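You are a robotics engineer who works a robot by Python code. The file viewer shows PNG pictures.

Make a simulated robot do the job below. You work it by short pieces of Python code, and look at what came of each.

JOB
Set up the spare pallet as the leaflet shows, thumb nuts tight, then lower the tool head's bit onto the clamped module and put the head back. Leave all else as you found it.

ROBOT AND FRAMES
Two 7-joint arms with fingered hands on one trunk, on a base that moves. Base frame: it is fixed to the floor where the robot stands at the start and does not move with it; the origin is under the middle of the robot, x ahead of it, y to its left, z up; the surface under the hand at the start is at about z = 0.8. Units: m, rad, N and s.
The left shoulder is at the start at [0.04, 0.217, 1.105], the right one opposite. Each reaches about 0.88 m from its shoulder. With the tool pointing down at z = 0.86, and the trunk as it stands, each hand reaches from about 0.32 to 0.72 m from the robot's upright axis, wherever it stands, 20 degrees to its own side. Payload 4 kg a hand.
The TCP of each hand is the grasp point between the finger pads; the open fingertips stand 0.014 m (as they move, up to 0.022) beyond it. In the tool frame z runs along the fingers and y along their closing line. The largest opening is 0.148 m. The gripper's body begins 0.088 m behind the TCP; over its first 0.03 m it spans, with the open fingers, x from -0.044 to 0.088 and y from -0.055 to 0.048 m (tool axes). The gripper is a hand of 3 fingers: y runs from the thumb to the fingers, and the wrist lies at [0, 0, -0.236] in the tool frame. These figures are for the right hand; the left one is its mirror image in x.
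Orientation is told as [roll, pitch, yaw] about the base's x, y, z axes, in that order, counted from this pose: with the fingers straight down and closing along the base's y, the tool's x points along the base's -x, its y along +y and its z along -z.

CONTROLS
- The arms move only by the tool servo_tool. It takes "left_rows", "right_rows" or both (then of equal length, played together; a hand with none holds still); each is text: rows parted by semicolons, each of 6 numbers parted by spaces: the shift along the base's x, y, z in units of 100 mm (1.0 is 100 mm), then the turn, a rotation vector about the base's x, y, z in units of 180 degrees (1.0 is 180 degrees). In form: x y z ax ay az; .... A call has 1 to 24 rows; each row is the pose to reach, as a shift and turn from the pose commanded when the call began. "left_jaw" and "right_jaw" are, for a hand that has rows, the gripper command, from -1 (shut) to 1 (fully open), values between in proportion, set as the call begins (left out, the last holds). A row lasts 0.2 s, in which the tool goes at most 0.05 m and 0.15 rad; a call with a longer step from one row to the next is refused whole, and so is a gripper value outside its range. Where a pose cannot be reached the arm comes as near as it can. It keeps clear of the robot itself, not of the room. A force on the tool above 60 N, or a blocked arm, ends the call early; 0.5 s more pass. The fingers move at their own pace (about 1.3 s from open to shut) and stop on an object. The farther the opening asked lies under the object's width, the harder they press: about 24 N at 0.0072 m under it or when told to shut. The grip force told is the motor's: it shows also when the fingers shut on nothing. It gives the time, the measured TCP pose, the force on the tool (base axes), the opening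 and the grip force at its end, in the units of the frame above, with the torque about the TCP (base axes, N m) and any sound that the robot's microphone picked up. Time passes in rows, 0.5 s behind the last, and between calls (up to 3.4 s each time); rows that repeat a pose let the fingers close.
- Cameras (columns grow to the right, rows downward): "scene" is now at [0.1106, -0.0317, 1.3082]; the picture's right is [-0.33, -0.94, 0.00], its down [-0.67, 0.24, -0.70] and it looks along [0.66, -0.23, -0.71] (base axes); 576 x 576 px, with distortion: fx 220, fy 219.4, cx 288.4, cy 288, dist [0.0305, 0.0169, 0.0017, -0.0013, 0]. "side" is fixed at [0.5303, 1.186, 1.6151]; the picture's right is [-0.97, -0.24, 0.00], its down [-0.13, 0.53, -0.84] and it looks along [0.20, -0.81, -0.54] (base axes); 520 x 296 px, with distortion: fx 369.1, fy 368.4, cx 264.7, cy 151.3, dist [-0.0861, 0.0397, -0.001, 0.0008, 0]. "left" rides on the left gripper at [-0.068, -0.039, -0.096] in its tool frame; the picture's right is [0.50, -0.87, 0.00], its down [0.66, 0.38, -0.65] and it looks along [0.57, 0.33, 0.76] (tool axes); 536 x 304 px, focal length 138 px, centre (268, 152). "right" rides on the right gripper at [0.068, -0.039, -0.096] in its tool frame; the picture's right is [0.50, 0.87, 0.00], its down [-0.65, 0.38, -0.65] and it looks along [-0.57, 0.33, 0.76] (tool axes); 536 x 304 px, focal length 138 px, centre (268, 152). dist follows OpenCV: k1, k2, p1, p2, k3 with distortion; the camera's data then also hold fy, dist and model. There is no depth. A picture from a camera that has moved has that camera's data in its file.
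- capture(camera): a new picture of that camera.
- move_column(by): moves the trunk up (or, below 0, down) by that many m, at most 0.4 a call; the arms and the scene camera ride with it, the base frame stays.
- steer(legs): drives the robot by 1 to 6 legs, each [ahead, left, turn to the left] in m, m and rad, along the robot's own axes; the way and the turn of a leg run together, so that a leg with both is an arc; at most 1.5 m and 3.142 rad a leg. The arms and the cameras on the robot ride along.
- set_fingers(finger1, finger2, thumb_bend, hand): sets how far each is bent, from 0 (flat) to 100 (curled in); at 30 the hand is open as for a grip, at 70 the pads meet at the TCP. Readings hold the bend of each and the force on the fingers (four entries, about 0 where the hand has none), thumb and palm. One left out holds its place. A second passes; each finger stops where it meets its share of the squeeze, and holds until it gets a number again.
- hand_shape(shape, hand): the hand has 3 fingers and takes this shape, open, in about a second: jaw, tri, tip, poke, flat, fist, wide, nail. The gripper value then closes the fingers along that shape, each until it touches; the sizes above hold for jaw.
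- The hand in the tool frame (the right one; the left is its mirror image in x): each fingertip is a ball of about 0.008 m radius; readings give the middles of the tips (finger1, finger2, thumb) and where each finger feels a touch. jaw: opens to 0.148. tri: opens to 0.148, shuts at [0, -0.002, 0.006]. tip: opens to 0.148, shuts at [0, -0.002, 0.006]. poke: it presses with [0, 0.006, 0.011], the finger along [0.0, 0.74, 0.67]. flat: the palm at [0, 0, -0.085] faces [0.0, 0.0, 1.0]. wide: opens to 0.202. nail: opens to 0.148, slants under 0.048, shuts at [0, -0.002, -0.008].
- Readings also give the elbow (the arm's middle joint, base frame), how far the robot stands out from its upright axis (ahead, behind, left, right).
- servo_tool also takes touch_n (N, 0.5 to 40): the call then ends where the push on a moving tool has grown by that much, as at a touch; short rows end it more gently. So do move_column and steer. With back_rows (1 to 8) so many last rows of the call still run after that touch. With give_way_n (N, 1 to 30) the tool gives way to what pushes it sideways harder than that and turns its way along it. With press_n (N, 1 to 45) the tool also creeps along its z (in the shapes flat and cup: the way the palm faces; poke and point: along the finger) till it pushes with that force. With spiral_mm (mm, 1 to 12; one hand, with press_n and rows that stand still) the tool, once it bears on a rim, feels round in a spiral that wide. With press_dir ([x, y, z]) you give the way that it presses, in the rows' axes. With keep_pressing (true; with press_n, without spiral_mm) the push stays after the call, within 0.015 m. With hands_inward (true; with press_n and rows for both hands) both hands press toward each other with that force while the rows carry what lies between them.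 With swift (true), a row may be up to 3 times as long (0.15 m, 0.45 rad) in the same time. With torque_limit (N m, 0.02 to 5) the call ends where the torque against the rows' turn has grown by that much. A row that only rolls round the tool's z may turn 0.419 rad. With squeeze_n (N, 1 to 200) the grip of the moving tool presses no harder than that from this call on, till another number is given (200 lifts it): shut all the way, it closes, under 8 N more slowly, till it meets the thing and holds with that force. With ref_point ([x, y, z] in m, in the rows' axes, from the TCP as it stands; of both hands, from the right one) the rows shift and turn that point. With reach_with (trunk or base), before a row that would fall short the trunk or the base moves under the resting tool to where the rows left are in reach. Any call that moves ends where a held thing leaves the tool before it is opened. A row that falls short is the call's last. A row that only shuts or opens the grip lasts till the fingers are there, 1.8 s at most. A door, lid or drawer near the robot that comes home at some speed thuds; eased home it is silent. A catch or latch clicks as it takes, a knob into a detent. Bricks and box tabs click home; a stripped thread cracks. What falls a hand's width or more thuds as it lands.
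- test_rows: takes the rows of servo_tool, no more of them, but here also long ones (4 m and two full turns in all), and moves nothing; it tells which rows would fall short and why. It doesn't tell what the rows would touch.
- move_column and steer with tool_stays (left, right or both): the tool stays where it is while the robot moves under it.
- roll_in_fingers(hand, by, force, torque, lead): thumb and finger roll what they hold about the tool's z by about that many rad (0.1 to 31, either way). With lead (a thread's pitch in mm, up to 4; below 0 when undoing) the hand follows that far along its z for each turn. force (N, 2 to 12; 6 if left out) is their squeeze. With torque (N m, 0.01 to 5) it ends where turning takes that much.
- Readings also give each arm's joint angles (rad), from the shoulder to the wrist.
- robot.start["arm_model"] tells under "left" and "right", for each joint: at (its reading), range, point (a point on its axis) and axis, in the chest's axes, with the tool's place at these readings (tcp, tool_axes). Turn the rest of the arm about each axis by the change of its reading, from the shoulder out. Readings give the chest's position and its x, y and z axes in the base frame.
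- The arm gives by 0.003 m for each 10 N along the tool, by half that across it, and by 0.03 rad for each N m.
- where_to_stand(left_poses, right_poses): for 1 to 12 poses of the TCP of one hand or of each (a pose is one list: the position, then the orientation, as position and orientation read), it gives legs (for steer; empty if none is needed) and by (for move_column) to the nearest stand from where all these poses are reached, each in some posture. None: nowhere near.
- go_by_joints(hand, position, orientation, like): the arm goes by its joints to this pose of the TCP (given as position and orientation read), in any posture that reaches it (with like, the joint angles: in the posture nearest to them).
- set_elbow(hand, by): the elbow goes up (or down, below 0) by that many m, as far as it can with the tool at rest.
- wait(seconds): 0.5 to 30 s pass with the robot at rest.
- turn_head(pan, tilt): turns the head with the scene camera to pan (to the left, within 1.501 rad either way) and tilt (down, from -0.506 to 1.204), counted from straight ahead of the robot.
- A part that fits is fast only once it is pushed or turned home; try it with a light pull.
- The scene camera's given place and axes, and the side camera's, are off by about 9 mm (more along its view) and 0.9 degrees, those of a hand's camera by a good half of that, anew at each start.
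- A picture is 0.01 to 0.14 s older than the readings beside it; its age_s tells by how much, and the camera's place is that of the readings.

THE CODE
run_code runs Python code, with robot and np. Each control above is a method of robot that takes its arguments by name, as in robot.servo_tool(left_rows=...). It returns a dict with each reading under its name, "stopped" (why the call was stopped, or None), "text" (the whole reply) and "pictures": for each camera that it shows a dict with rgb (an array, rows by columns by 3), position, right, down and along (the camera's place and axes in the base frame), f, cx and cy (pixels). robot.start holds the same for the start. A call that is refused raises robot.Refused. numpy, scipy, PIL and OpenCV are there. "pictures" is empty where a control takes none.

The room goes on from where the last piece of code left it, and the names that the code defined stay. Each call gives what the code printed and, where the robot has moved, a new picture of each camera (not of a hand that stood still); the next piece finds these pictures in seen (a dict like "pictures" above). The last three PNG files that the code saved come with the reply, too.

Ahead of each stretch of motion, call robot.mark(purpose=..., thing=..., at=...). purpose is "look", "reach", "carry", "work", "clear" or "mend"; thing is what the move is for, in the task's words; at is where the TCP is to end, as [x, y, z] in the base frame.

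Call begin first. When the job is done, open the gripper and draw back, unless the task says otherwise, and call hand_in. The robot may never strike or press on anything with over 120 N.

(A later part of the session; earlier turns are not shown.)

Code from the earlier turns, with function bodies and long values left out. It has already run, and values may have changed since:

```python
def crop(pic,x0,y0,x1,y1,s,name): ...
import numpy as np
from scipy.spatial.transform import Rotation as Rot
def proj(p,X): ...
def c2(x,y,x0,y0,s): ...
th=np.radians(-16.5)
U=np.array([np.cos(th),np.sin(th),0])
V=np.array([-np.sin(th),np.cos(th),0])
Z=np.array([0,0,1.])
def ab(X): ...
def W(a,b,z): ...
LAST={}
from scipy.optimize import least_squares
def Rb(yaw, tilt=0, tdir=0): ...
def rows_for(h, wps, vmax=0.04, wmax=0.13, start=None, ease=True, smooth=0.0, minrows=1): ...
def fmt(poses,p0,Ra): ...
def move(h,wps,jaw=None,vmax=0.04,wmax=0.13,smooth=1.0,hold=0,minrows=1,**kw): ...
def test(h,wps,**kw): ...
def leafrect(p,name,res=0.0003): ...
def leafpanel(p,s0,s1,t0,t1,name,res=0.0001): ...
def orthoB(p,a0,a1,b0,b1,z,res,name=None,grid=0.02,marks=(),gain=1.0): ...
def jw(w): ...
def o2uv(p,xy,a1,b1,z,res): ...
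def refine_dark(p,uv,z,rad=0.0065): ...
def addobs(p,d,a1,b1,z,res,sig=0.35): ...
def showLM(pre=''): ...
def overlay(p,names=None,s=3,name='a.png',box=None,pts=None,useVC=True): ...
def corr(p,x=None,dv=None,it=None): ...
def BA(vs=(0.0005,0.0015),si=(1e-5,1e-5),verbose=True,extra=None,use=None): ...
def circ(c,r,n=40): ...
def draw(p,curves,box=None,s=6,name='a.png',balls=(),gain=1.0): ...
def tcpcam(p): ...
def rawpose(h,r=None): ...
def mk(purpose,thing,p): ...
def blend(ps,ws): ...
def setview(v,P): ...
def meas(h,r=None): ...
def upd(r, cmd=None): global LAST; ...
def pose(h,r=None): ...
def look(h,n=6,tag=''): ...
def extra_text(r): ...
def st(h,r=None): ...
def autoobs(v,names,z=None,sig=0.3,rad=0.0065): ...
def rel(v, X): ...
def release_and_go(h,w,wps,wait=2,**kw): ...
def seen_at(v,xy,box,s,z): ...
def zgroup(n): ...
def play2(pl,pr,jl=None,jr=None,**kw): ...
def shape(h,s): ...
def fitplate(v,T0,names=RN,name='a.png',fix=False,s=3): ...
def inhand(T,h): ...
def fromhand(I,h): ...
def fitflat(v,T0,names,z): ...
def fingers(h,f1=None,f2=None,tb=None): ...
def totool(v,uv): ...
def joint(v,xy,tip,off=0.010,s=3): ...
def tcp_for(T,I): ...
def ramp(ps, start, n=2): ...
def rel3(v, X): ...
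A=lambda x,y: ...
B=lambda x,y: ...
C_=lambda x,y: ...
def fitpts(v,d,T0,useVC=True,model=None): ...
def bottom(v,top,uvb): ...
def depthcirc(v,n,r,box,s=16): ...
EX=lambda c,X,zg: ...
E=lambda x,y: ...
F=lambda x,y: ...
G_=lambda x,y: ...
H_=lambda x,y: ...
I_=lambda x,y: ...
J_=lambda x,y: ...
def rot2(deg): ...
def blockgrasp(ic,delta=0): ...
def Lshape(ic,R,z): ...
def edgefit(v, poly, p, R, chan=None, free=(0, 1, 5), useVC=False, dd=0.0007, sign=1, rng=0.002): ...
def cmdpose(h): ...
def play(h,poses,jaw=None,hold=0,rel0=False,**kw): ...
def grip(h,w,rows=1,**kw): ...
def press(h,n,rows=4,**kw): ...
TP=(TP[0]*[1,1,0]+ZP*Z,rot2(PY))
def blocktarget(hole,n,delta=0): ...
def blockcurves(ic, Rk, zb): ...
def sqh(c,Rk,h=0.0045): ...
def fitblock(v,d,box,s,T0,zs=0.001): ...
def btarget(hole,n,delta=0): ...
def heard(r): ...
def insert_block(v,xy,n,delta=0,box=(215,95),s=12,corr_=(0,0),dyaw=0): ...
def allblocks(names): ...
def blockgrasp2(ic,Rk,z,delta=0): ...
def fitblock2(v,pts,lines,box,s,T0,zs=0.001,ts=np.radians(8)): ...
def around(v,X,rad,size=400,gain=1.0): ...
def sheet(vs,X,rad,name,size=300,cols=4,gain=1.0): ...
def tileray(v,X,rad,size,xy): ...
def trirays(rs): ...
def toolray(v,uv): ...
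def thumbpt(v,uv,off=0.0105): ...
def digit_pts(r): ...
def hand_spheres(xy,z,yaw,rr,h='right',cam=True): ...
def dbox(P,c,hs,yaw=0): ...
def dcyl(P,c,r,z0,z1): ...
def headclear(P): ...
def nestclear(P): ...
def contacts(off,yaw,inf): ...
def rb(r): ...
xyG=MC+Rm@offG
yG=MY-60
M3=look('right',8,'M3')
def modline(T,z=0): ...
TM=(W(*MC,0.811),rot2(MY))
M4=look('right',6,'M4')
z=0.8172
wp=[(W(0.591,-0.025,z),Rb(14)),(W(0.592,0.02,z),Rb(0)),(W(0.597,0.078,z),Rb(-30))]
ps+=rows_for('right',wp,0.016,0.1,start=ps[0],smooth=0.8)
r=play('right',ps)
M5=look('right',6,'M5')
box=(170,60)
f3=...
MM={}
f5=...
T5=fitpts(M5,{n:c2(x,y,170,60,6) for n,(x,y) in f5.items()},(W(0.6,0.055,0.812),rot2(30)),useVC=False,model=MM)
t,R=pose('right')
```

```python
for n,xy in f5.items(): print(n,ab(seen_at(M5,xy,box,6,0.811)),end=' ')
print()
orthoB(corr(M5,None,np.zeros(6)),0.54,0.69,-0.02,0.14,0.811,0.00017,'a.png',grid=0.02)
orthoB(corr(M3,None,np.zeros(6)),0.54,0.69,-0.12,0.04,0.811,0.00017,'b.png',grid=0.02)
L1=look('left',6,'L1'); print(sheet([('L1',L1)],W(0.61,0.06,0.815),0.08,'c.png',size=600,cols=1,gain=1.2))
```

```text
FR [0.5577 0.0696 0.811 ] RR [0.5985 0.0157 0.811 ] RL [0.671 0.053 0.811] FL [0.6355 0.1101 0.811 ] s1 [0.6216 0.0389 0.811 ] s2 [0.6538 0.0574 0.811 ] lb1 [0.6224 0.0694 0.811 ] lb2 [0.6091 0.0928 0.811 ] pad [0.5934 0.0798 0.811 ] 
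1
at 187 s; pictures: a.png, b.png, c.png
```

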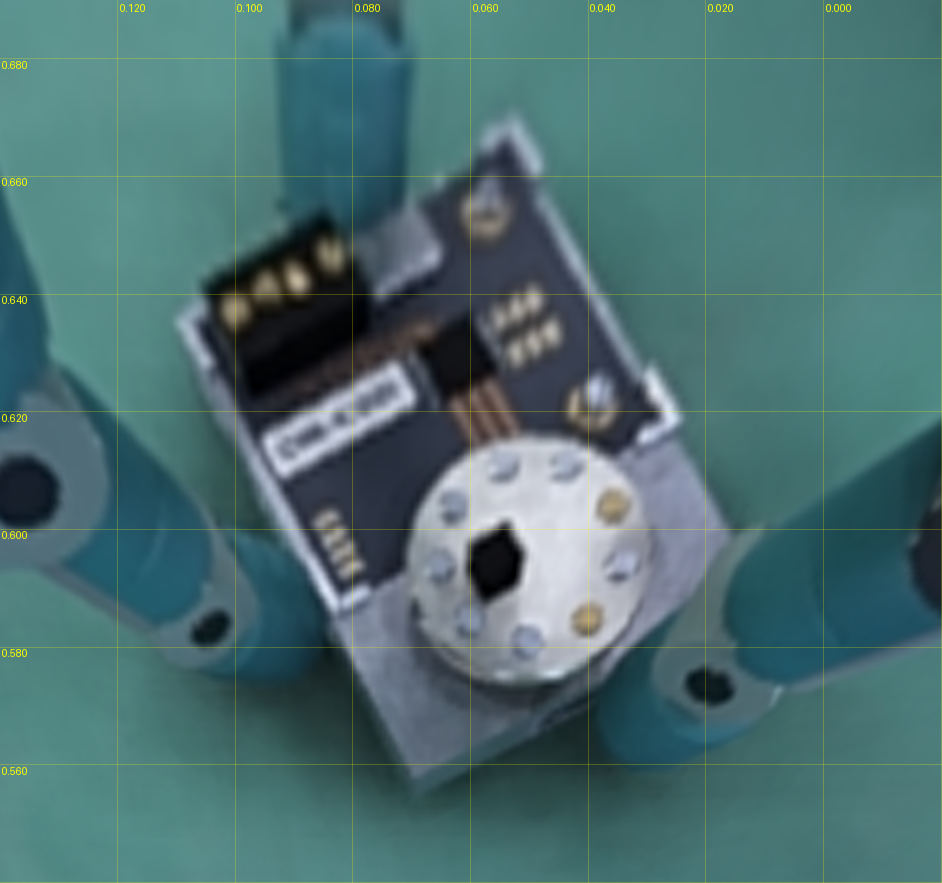

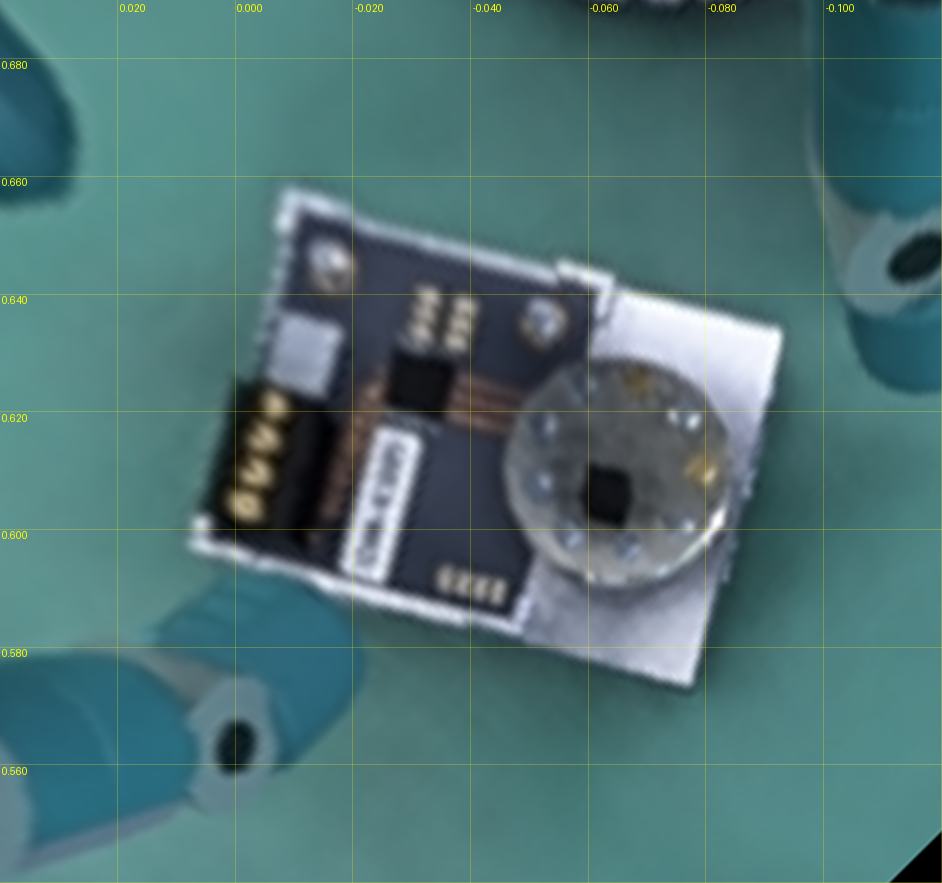

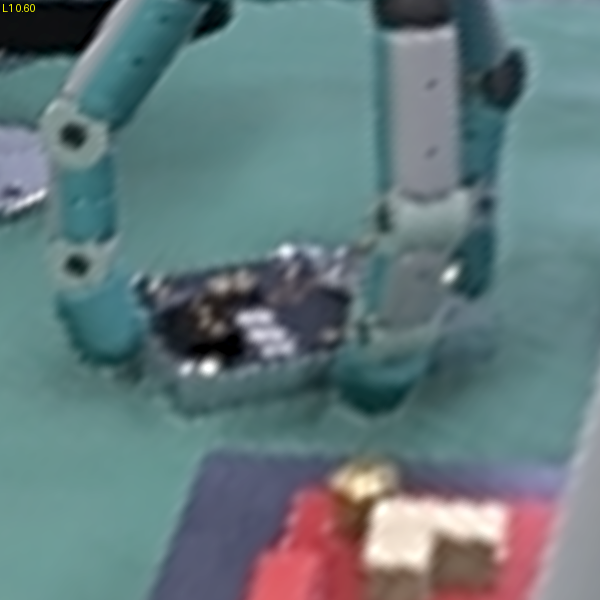

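```python
jww=lambda w: float(np.clip(w/0.101-1,-1,1))
t,R=pose('right')
xy=np.array([0.613,0.060]); 
for yw in [-30,0,30,59]: print(yw,{k:round(v,3) for k,v in headclear(hand_spheres(xy,0.848,yw,[0.067]*3)).items()})
print({k:round(v,3) for k,v in headclear(hand_spheres(xy,0.8155,59,[0.067]*3)).items()})
mk('reach','module',W(*xy,0.816))
ps=[(t,R)]*2+[(t+0.008*Z,R)]
ps+=rows_for('right',[(t+0.026*Z,Rb(-25)),(W(*xy,0.848),Rb(59))],0.02,0.145,start=ps[-1],smooth=0.8)
r=play('right',ps,jaw=jww(0.118),hold=1); st('right',r); print(r['right_fingertips'],heard(r))
M6=look('right',8,'M6'); crop(M6,170,60,370,220,6,'a.png')
```

```text
-30 {'ring': np.float64(0.076), 'box': np.float64(0.04), 'cable': np.float64(0.086), 'cable2': np.float64(0.088), 'barrel': np.float64(0.084), 'base': np.float64(0.085), 'tray': np.float64(0.056)}
0 {'ring': np.float64(0.047), 'box': np.float64(0.04), 'cable': np.float64(0.063), 'cable2': np.float64(0.063), 'barrel': np.float64(0.07), 'base': np.float64(0.09), 'tray': np.float64(0.035)}
30 {'ring': np.float64(0.032), 'box': np.float64(0.015), 'cable': np.float64(0.067), 'cable2': np.float64(0.061), 'barrel': np.float64(0.054), 'base': np.float64(0.067), 'tray': np.float64(0.029)}
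59 {'ring': np.float64(0.044), 'box': np.float64(0.019), 'cable': np.float64(0.036), 'cable2': np.float64(0.043), 'barrel': np.float64(0.054), 'base': np.float64(0.064), 'tray': np.float64(0.035)}
{'ring': np.float64(0.043), 'box': np.float64(0.029), 'cable': np.float64(0.036), 'cable2': np.float64(0.043), 'barrel': np.float64(0.054), 'base': np.float64(0.055), 'tray': np.float64(0.023)}
right abz [0.6136 0.06   0.848 ] rpy [ 0.03  0.01 59.05] F [-0.3  0.3  0. ] M [ 0.   -0.04  0.  ] w 0.1203 g 0.0 ff [0.0, 0.0, 0.1, 0.0, 0.0, 0.0] q7 0.716 t 191.0 | None
[[0.0578, 0.0347, 0.0065], [-0.0583, 0.033, 0.0055], [0.0001, -0.0668, 0.0055]] []
at 191 s; pictures: scene, right, side, a.png
```

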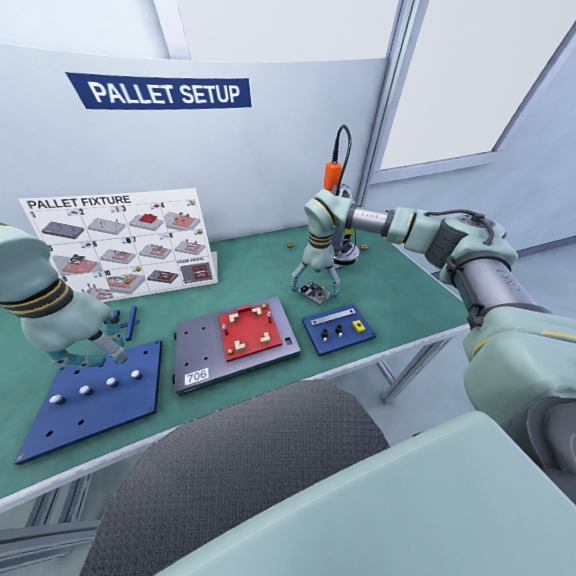

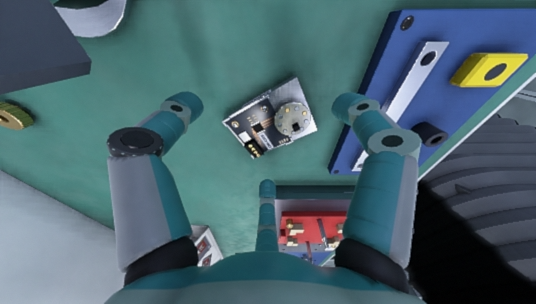

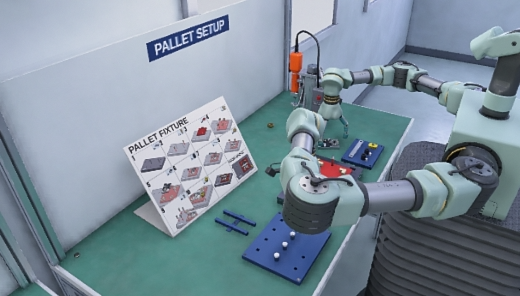

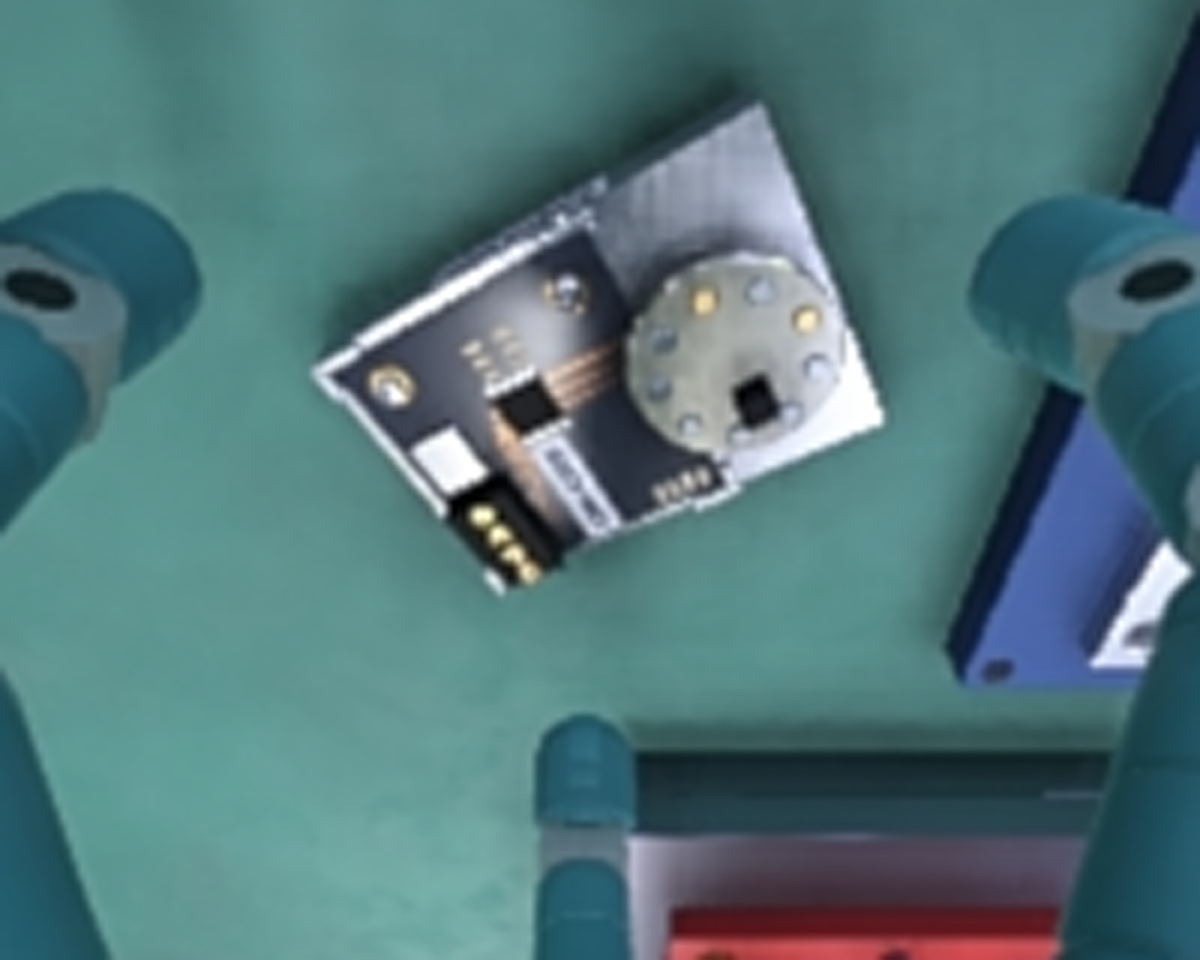

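```python
f6=dict(FR=(886,420),RR=(763,103),RL=(312,373),FL=(502,596),s1=(568,293),s2=(392,385),sh=(756,403),pad=(702,477),lb1=(548,440))
f3b=dict(FR=(470,115),RR=(177,314),RL=(467,627),FL=(715,518),s1=(366,459),s2=(477,580),sh=(413,322),pad=(552,327))
f6.pop('lb1')
q3=corr(M3,None,np.zeros(6)); q6=corr(M6,None,np.zeros(6))
names=['s1','s2','sh','pad']
def unpack(x):
    L,Wd,hc=x[6:9]; m=dict(FR=np.array([-L,Wd,0]),RR=np.array([-L,-Wd,0]),RL=np.array([L,-Wd,hc]),FL=np.array([L,Wd,hc]))
    for i,n in enumerate(names): m[n]=x[9+3*i:12+3*i]
    return (W(x[0],x[1],0.811),rot2(x[2]*1000)),(W(x[3],x[4],0.811),rot2(x[5]*1000)),m
def fres(x):
    Ta,Tb,m=unpack(x); o=[]
    for q,T,f in [(q3,Ta,f3b),(q6,Tb,f6)]:
        for n,xy in f.items(): o+=list(proj(q,T[0]+T[1]@m[n])[0]-c2(xy[0],xy[1],170,60,6))
    return np.array(o)
x0=np.r_[0.615,-0.0435,0.0745,0.613,0.06,0.029,0.043,0.031,0.001,-0.003,-0.022,0.001,0.034,-0.022,0.001,-0.022,0.003,0.012,-0.008,0.024,0]
so=least_squares(fres,x0,x_scale=0.001); Ta,TM2,MM=unpack(so.x); print((so.x*1000).round(1),so.fun.round(1))
MY2=so.x[5]*1000; MC2=so.x[3:5]
HLm,HWm=so.x[6],so.x[7]
for ox in [-0.006,-0.003,0]:
    off=np.array([ox,0]); r1,an,cd=contacts(off,30,0.006); r2,_,_=contacts(off,30,0.012)
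    print(ox,r1.round(4),{k:round(v,4) for k,v in nestclear(hand_spheres(off+[-0.005,0],0.0145,30,r1,cam=False)).items()},{k:round(v,4) for k,v in nestclear(hand_spheres(off+[-0.005,0],0.0145,30,r2,cam=False)).items()})
```

```text
[614.3 -43.7  75.2 610.1  60.3  28.6  42.8  31.    3.5  -4.  -21.1   2.5  32.9 -21.4   1.9 -24.2   8.3  11.5  -8.3  24.3   2.1] [-0.2 -0.3 -0.   0.  -0.   0.1  0.1  0.2  0.   0.  -0.1 -0.1  0.   0.1  0.2  0.3 -0.3  0.2 -0.   0.2 -0.1 -0.1  0.2 -0.2  0.  -0.  -0.1  0.1  0.1 -0.   0.3 -0.3]
-0.006 [0.0427 0.0427 0.0428] {'sL': np.float64(0.0052), 'sR': np.float64(0.0052), 'tab': np.float64(0.0415), 'blk': np.float64(0.0065)} {'sL': np.float64(0.0059), 'sR': np.float64(0.0059), 'tab': np.float64(0.0415), 'blk': np.float64(0.0034)}
-0.003 [0.0427 0.0427 0.0458] {'sL': np.float64(0.008), 'sR': np.float64(0.008), 'tab': np.float64(0.0389), 'blk': np.float64(0.0035)} {'sL': np.float64(0.0088), 'sR': np.float64(0.0088), 'tab': np.float64(0.039), 'blk': np.float64(0.0005)}
0 [0.0427 0.0427 0.0488] {'sL': np.float64(0.0108), 'sR': np.float64(0.0108), 'tab': np.float64(0.0363), 'blk': np.float64(0.0006)} {'sL': np.float64(0.0116), 'sR': np.float64(0.0116), 'tab': np.float64(0.0365), 'blk': np.float64(-0.0022)}
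at 191 s; pictures: none, as the robot has not moved
```

```python
Rg=Rb(MY2+30); pg=W(*MC2,0)+rot2(MY2)@np.array([-0.005,0,0])+0.815*Z
mk('reach','module',pg)
r=move('right',[(pg+0.006*Z,Rg)],vmax=0.014,jaw=jww(0.1)); st('right',r)
r=move('right',[(pg-0.0008*Z,Rg)],vmax=0.003,touch_n=4,squeeze_n=15); st('right',r); print(r.get('right_touch'),r['right_fingertips'])
r=play('right',[(pg-0.0005*Z,Rg)]*3,jaw=jww(0.05),rel0=True); st('right',r); print(r.get('right_touch'),r['right_fingertips'])
M7=look('right',6,'M7'); draw(M7,[modline(TM2)],(170,60,370,220),6,'a.png')
```

```text
right abz [0.6057 0.0579 0.8208] rpy [ 0.08  0.04 58.58] F [-0.7  0.2 -0.1] M [ 0.02 -0.02 -0.01] w 0.0989 g 0.0 ff [0.0, 0.1, 0.1, 0.0, 0.1, 0.0] q7 0.759 t 192.4 | None
right abz [0.6058 0.0578 0.8144] rpy [ 0.07  0.04 58.59] F [-0.2  0.4  0.2] M [-0.01  0.02  0.  ] w 0.0987 g 0.0 ff [0.0, 0.4, 0.1, 0.1, 0.0, 0.0] q7 0.757 t 193.8 | None
[None, [-0.0524, 0.0281, 0.0143], None] [[0.0501, 0.0294, 0.0055], [-0.05, 0.0286, 0.0054], [-0.0001, -0.0587, 0.0068]]
right abz [0.6057 0.0579 0.8146] rpy [-0.02 -0.04 58.62] F [ 0.9 -0.9  0.1] M [ 0.08 -0.06  0.02] w 0.064 g 15.1 ff [6.9, 13.0, 0.0, 0.1, 13.1, 0.1] q7 0.764 t 195.1 | None
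[[0.0236, 0.0142, 0.0043], [-0.0324, 0.0188, 0.0054], [-0.0017, -0.0358, 0.0053]] [[0.0284, 0.0176, 0.0037], [-0.034, 0.0239, 0.0047], [0.0013, -0.0397, 0.005]]
at 195 s; pictures: scene, right, side, a.png
```

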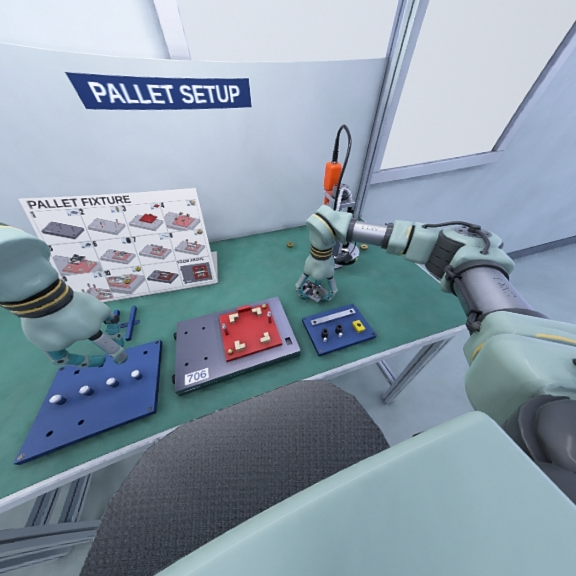

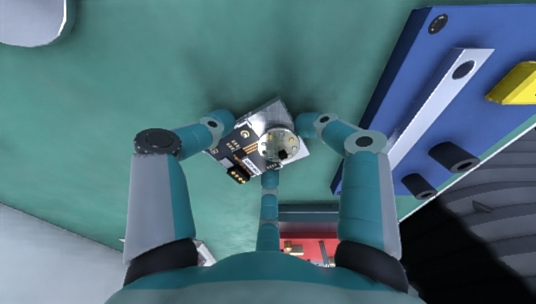

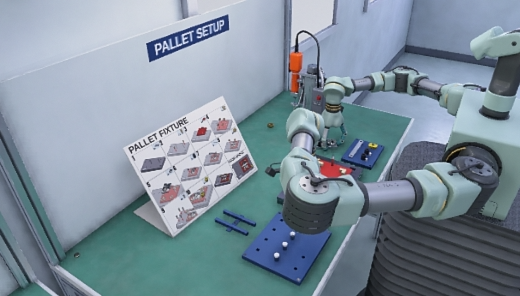

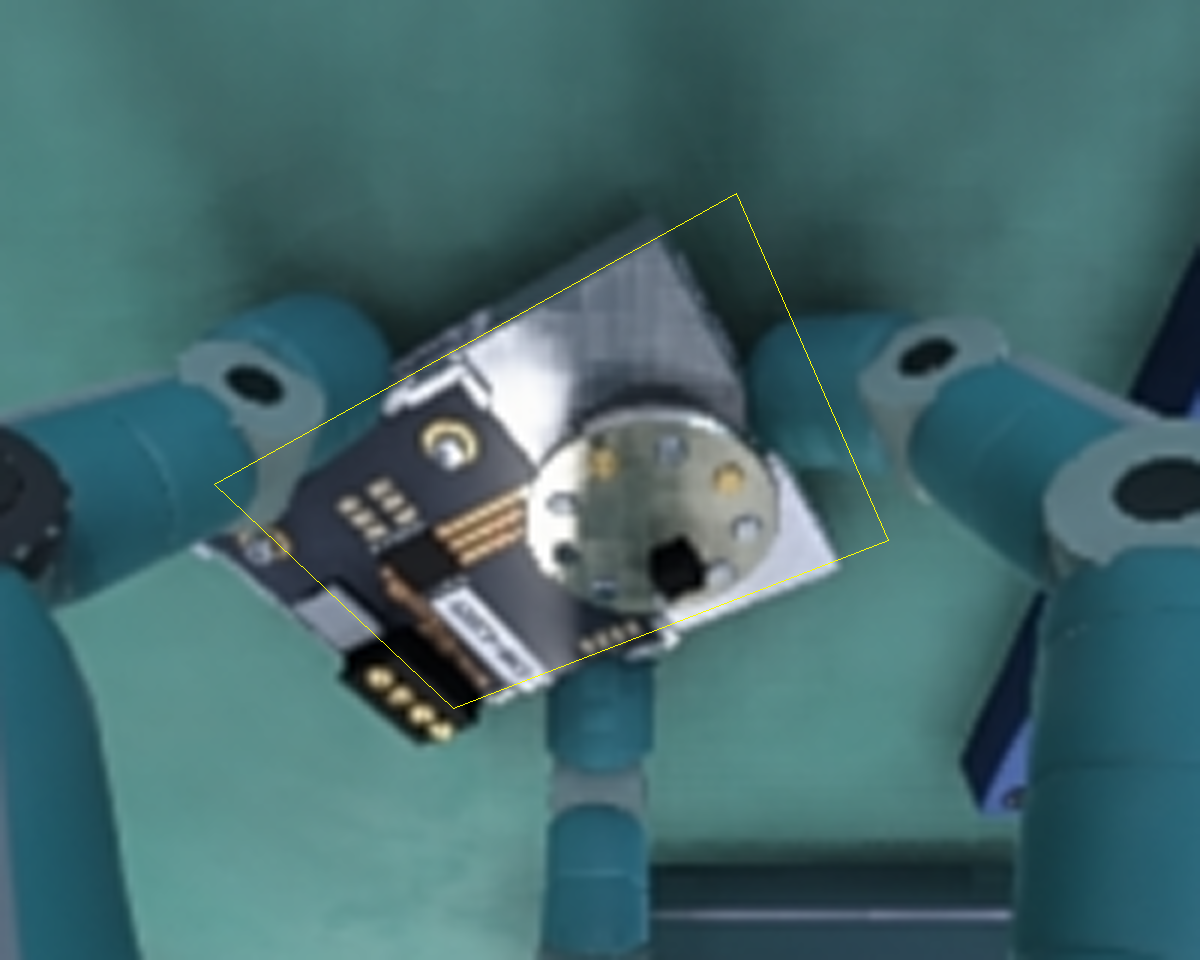

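```python
f7=dict(FR=(841,566),RR=(662,238),s1=(449,447),s2=(262,547),sh=(677,568),pad=(630,629))
T7=fitpts(M7,{n:c2(x,y,170,60,6) for n,(x,y) in f7.items()},TM2,useVC=False,model=MM)
t,R=pose('right'); print('TCP in module',(T7[1].T@(t-T7[0])*1000).round(1))
def flat(T):
    yw=np.degrees(np.arctan2(T[1][1,0],T[1][0,0])-th); return yw
def fit2d(v,f,T0,z,box=(170,60),s=6,model=None):
    model=model or MM; q=corr(v,None,np.zeros(6)); uv=np.array([c2(x,y,box[0],box[1],s) for x,y in f.values()]); M=np.array([model[n] for n in f])
    g=lambda x:(proj(q,W(x[0],x[1],z)+M@rot2(x[2]*1000).T)-uv).ravel()
    so=least_squares(g,np.r_[ab(T0[0])[:2],flat(T0)/1000],x_scale=0.001); print('fit2d',so.x.round(4),so.fun.round(1)); return W(so.x[0],so.x[1],z),rot2(so.x[2]*1000)
T7=fit2d(M7,f7,TM2,0.811); print('TCP in module',(T7[1].T@(t-T7[0])*1000).round(1))
Rg=Rb(flat(T7)+30); pg=T7[0]*[1,1,0]+T7[1]@np.array([-0.0045,0,0])+0.8145*Z
mk('mend','module',pg)
r=play('right',[(t,R),(t+0.0007*Z,R),((t+pg)/2+0.0007*Z,Rg),(pg,Rg)],jaw=jww(0.086)); st('right',r); print(r['right_fingertips'],r['right_bend'],r.get('right_touch'))
M8=look('right',6,'M8'); draw(M8,[modline(T7)],(170,60,370,220),6,'a.png')
```

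```text
fit [0.6179 0.0655 0.8123] rpy [ 0.13  0.   29.82] res 0.52
TCP in module [-14.4  -0.5   2.3]
fit2d [0.6179 0.0663 0.0298] [-0.9 -0.1 -0.4  0.4  0.5  0.1  0.3 -0.5  0.  -0.2  0.4 -0.6]
TCP in module [-14.8  -1.2   3.6]
right abz [0.6138 0.0639 0.8151] rpy [-0.03  0.02 59.69] F [ 0.3 -1.1 -0.7] M [-0.02  0.01  0.01] w 0.0858 g 0.0 ff [0.0, 0.0, 0.1, 0.1, 0.0, 0.0] q7 0.74 t 197.3 | None
[[0.044, 0.0266, 0.0058], [-0.0452, 0.0267, 0.0066], [-0.0004, -0.051, 0.0052]] [47.0, 47.0, 47.0] None
at 197 s; pictures: scene, right, side, a.png
```

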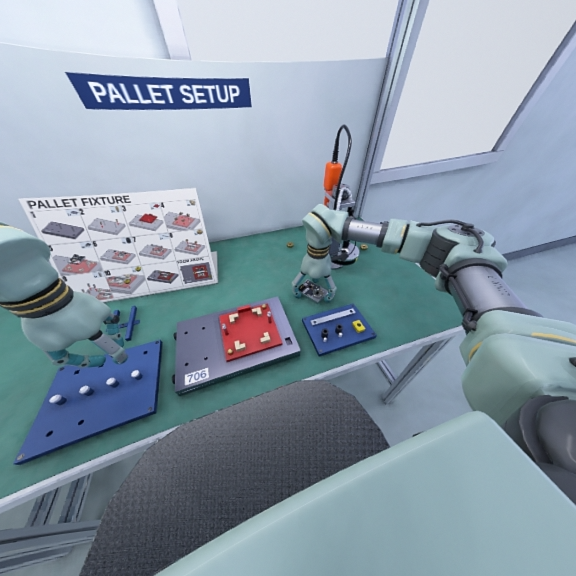

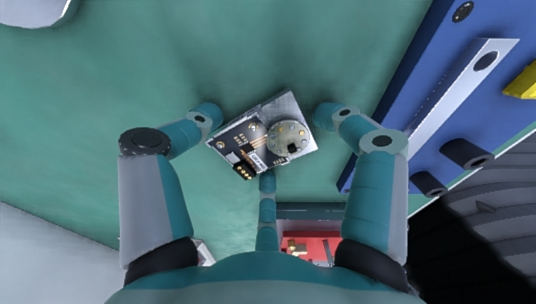

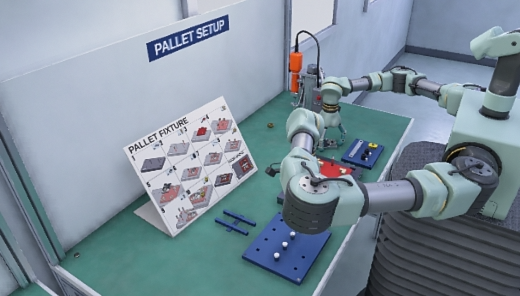

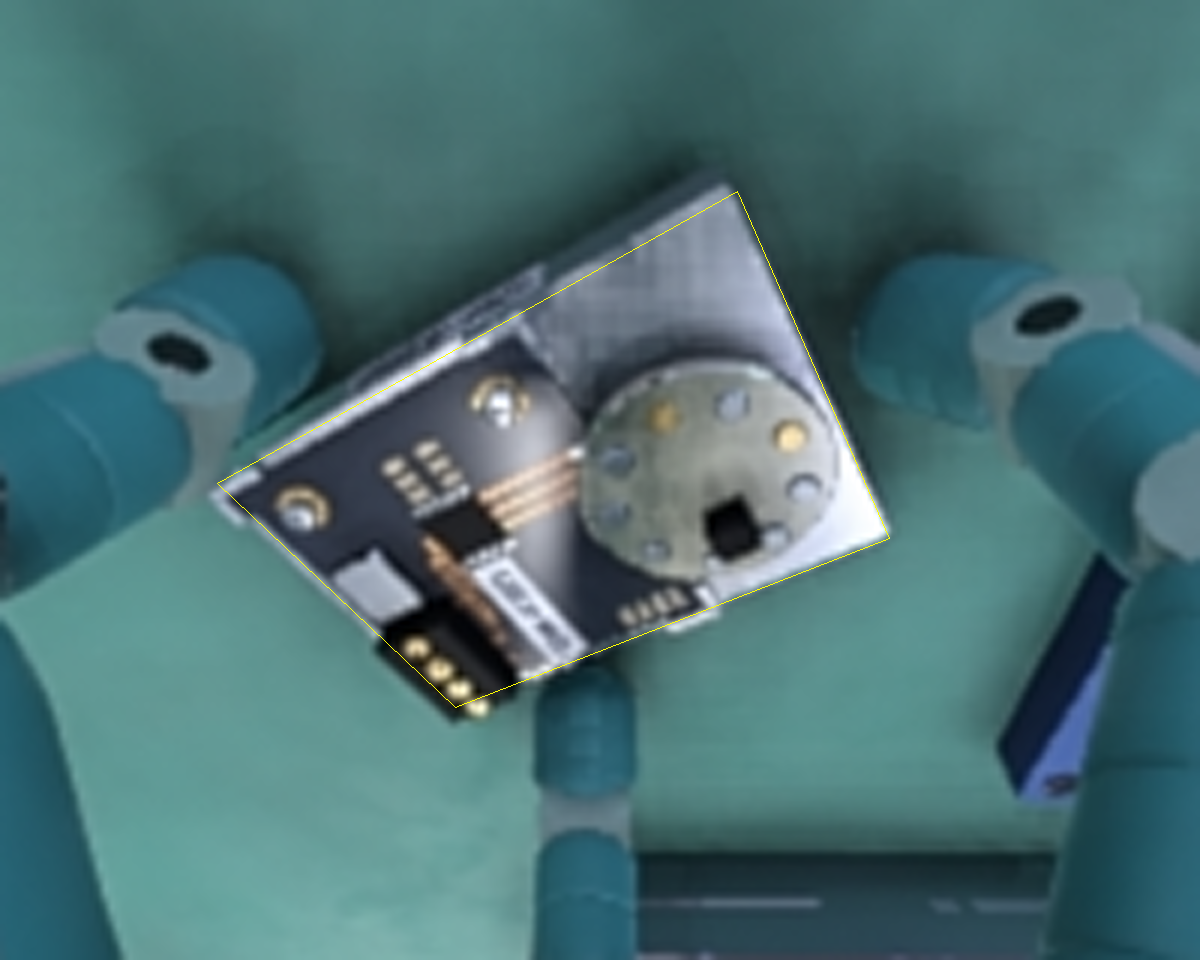

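```python
mk('reach','module',pg)
r=fingers('right',f1=51.5,f2=55,tb=55); st('right',r)
M9=look('right',6,'M9'); draw(M9,[modline(T7)],(170,60,370,220),6,'a.png')
```

```text
[[0.0389, 0.0227, 0.0058], [-0.0383, 0.0266, 0.0061], [-0.0006, -0.0356, 0.0065]] [50.0, 49.0, 55.0] [5.9, 9.1, 0.0, 0.1, 10.4, 0.0] [[0.0351, 0.0197, 0.0071], [-0.0365, 0.0208, 0.0071], [-0.0015, -0.0314, 0.0061]]
right abz [0.6135 0.0636 0.8155] rpy [-0.06  0.02 59.65] F [ 0.3 -1.1  1.9] M [-0.02  0.02  0.01] w 0.0559 g 12.6 ff [5.9, 9.1, 0.0, 0.1, 10.4, 0.0] q7 0.74 t 198.5 | None
at 199 s; pictures: scene, right, side, a.png
```

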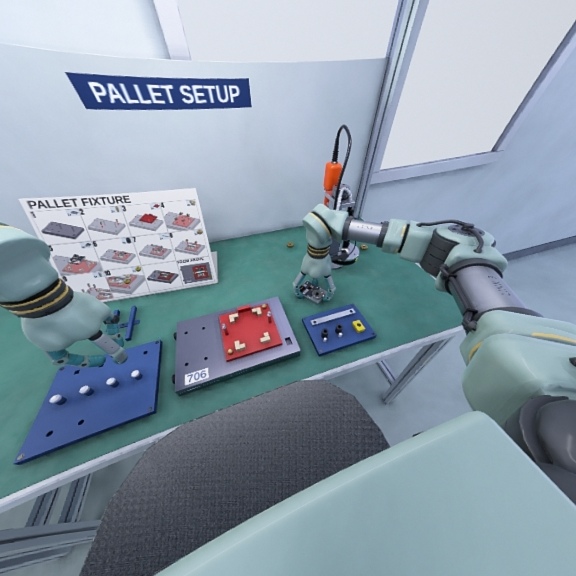

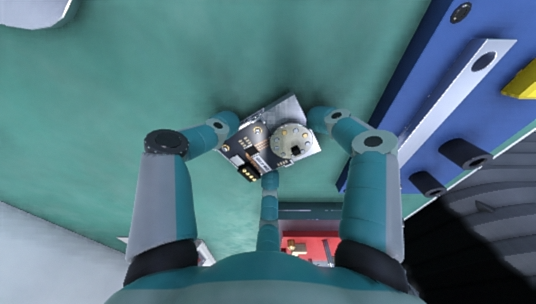

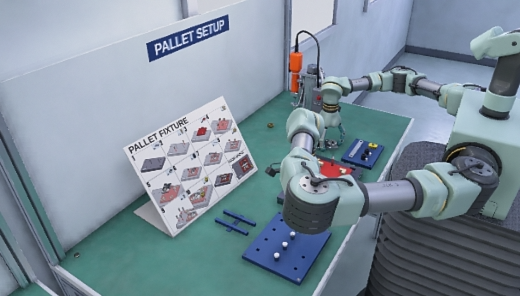

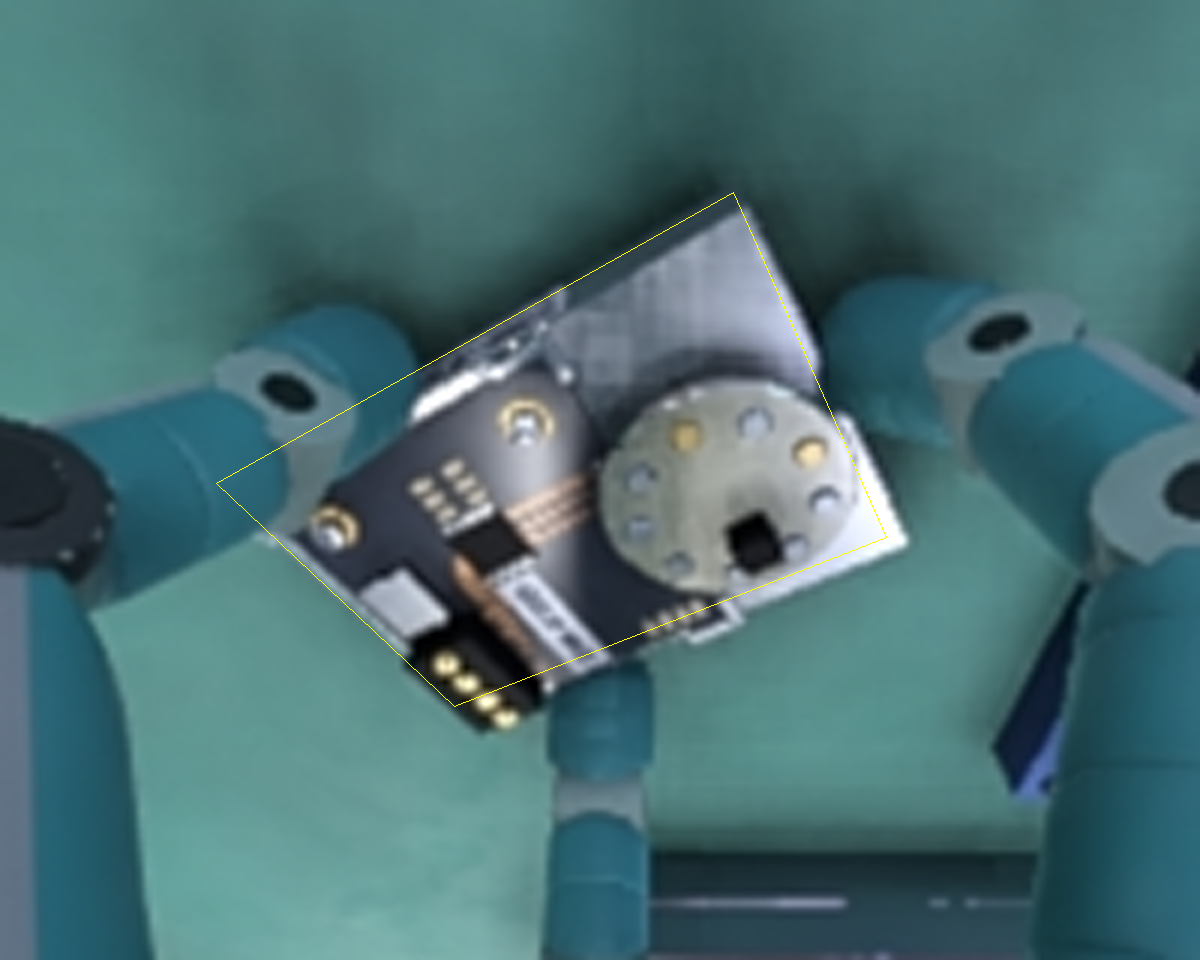

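```python
t,R=pose('right')
mk('carry','module',TP[0]+0.0145*Z)
r=play('right',[(t+0.003*Z,R),(t+0.008*Z,R),(t+0.014*Z,R)],rel0=True); st('right',r); print(r['right_touch'],r['right_fingertips'],r.get('right_mean force'))
M10=look('right',6,'M10'); crop(M10,170,60,370,220,6,'a.png')
```

```text
right abz [0.6138 0.0635 0.8295] rpy [-0.07  0.02 59.64] F [ 0.7  0.2 -0.7] M [-0.02  0.   -0.01] w 0.0535 g 11.6 ff [5.0, 8.0, 0.0, 0.0, 9.9, 0.0] q7 0.733 t 199.7 | None
[[0.0339, 0.0192, 0.0065], [-0.0367, 0.0211, 0.0054], [-0.0016, -0.0298, 0.0051]] [[0.0377, 0.0219, 0.006], [-0.039, 0.027, 0.0077], [0.0001, -0.0356, 0.006]] None
at 200 s; pictures: scene, right, side, a.png
```

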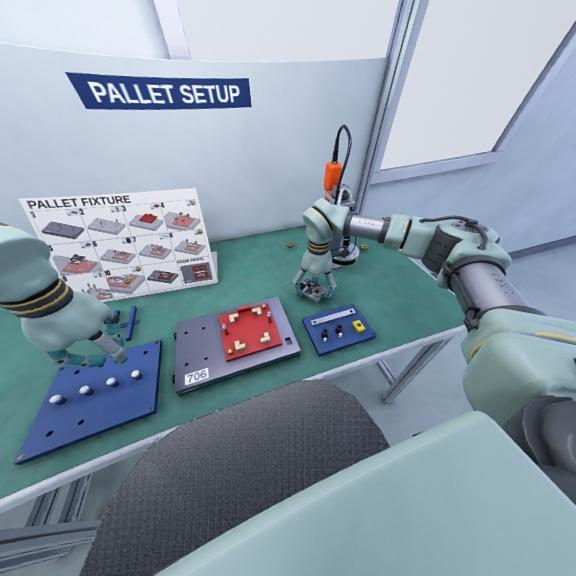

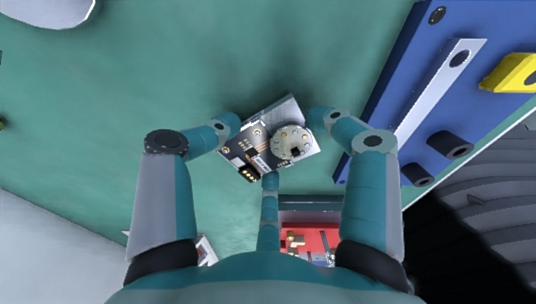

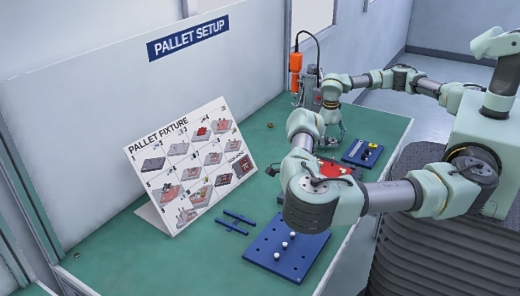

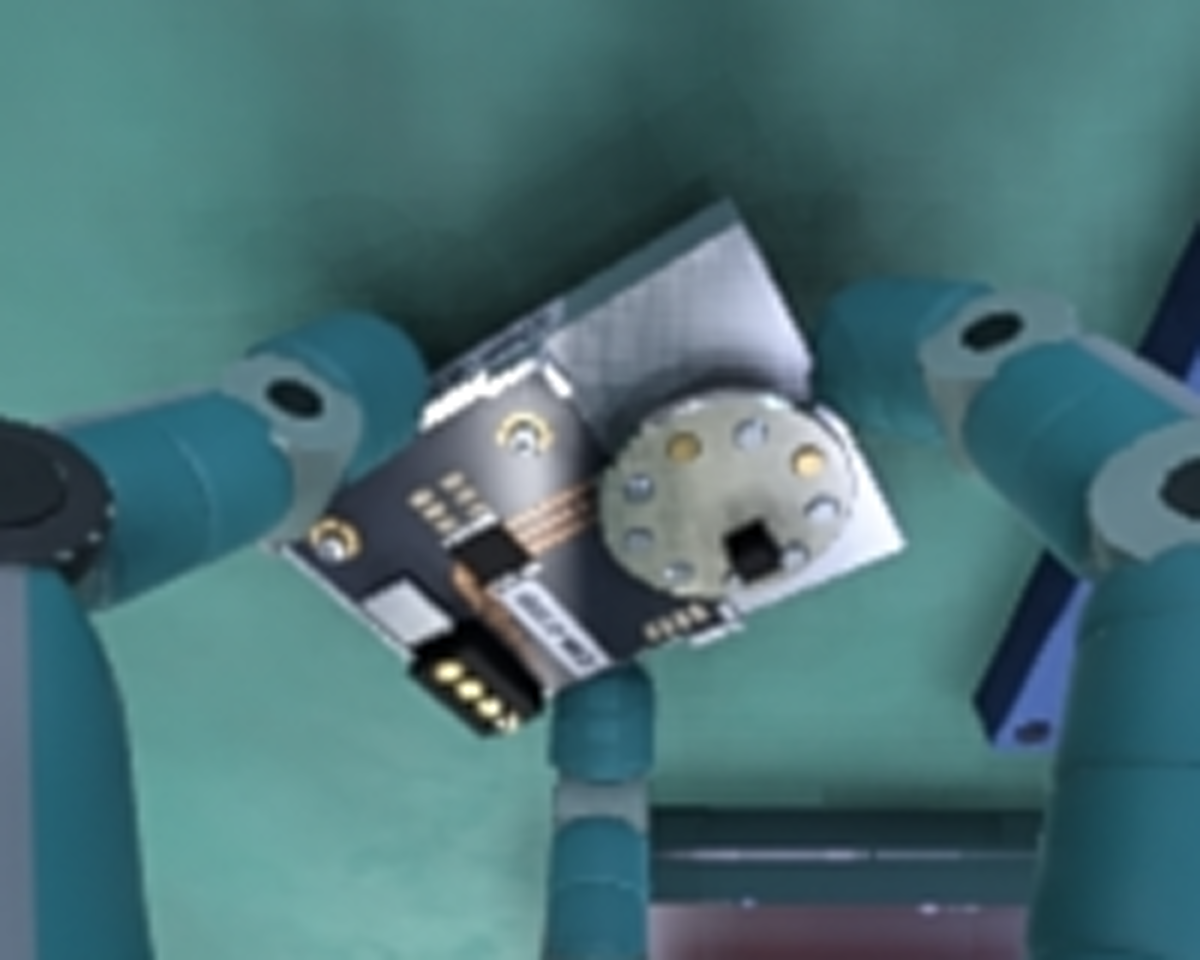

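```python
f10=dict(FR=(906,543),RR=(742,221),s1=(524,436),s2=(335,541),sh=(752,551),pad=(697,615))
t,R=pose('right')
T10=fitpts(M10,{n:c2(x,y,170,60,6) for n,(x,y) in f10.items()},(T7[0]+0.014*Z,T7[1]),useVC=False,model=MM)
print('TCP in module',(T10[1].T@(t-T10[0])*1000).round(1))
for nm,L_ in [('tips',LAST['right_fingertips']),('touch',LAST['right_touch'])]: print(nm,[(T10[1].T@(t+R@np.array(x)-T10[0])*1000).round(1) for x in L_])
f9=dict(FR=(909,541),RR=(745,210),s1=(525,424),s2=(334,527),sh=(754,541),pad=(696,609))
T9=fitpts(M9,{n:c2(x,y,170,60,6) for n,(x,y) in f9.items()},T7,useVC=False,model=MM)
off=(T10[1].T@(t-T10[0]))[:2]
for rr in [np.array([0.0356,0.047,0.0436]),np.array([0.0356,0.047,0.0436])+0.005]:
    print({k:round(v,4) for k,v in nestclear(hand_spheres(off+[-0.005,0],0.0145,30,rr,cam=False)).items()})
L2=look('left',6,'L2'); sheet([('L2',L2)],W(0.61,0.06,0.825),0.08,'c.png',size=600,cols=1,gain=1.2)
```

```text
fit [0.6149 0.0705 0.8251] rpy [-0.76 -0.54 32.21] res 0.46
TCP in module [-4.6 -5.4  4.4]
tips [array([-48.2,  -3.3,  -1.2]), array([17.5, 36.6, -3. ]), array([ 11.6, -37. ,  -2.2])]
touch [array([-43.6,  -4. ,  -1.8]), array([18.2, 30.2, -0.8]), array([ 10.5, -31.1,  -1.2])]
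fit [0.6146 0.0693 0.8105] rpy [ 0.37 -0.06 31.76] res 0.53
{'sL': np.float64(0.0091), 'sR': np.float64(0.0037), 'tab': np.float64(0.0377), 'blk': np.float64(0.0031)}
{'sL': np.float64(0.0093), 'sR': np.float64(0.0043), 'tab': np.float64(0.0375), 'blk': np.float64(0.0008)}
at 200 s; pictures: c.png
```

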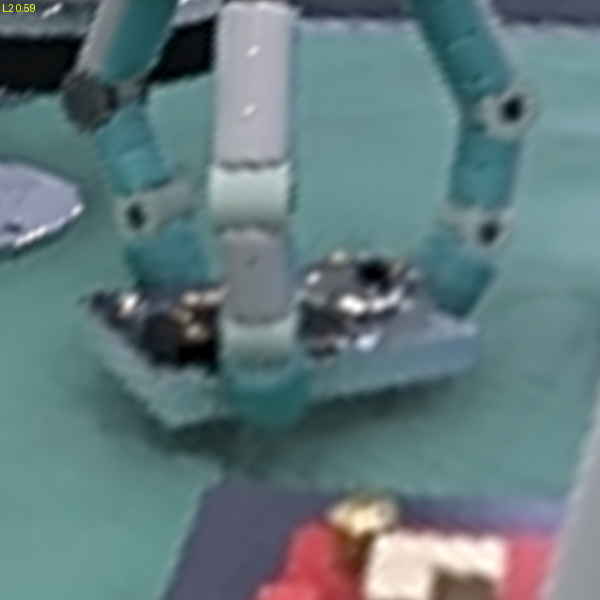

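```python
IM=inhand(T10,'right')
NC=TP[0]+TP[1]@np.array([-0.0051,-0.0001,0]); TN=(NC+0.010*Z,TP[1])
pt,Rt=tcp_for(TN,IM); print(ab(pt),np.degrees(Rot.from_matrix(Rt@Rb(0).T).as_rotvec()))
t,R=pose('right')
mk('carry','module',pt)
wp=[(t*[1,1,0]+0.885*Z+0.015*V-0.005*U,Rb(54)),(W(0.575,0.15,0.908),Rb(43)),(pt*[1,1,0]+0.908*Z,Rt),(pt*[1,1,0]+0.878*Z,Rt)]
ps=rows_for('right',wp,0.025,0.08,smooth=0.7); print(len(ps))
r=play('right',ps,hold=1); st('right',r); print(r['right_touch'])
M11=look('right',8,'M11')
T11=fromhand(IM,'right')
draw(M11,[modline(T11)]+[c for c in allblocks(['RBL','RBR','RFR','RFL'])[::2]],(170,50,370,210),6,'a.png'); crop(M11,170,50,370,210,6,'b.png')
```

```text
[0.5144 0.2886 0.8516] [ 0.87023657  0.10517553 26.88227729]
14
right abz [0.5143 0.2885 0.8782] rpy [ 0.79  0.11 26.84] F [ 0.  -0.4 -1.1] M [-0.    0.01 -0.01] w 0.0529 g 11.2 ff [5.0, 8.0, 0.1, 0.0, 9.7, 0.0] q7 1.826 t 203.7 | None
[[0.0338, 0.0186, 0.0059], [-0.0371, 0.0228, 0.007], [-0.0023, -0.0307, 0.0063]]
at 204 s; pictures: scene, right, side, a.png, b.png
```

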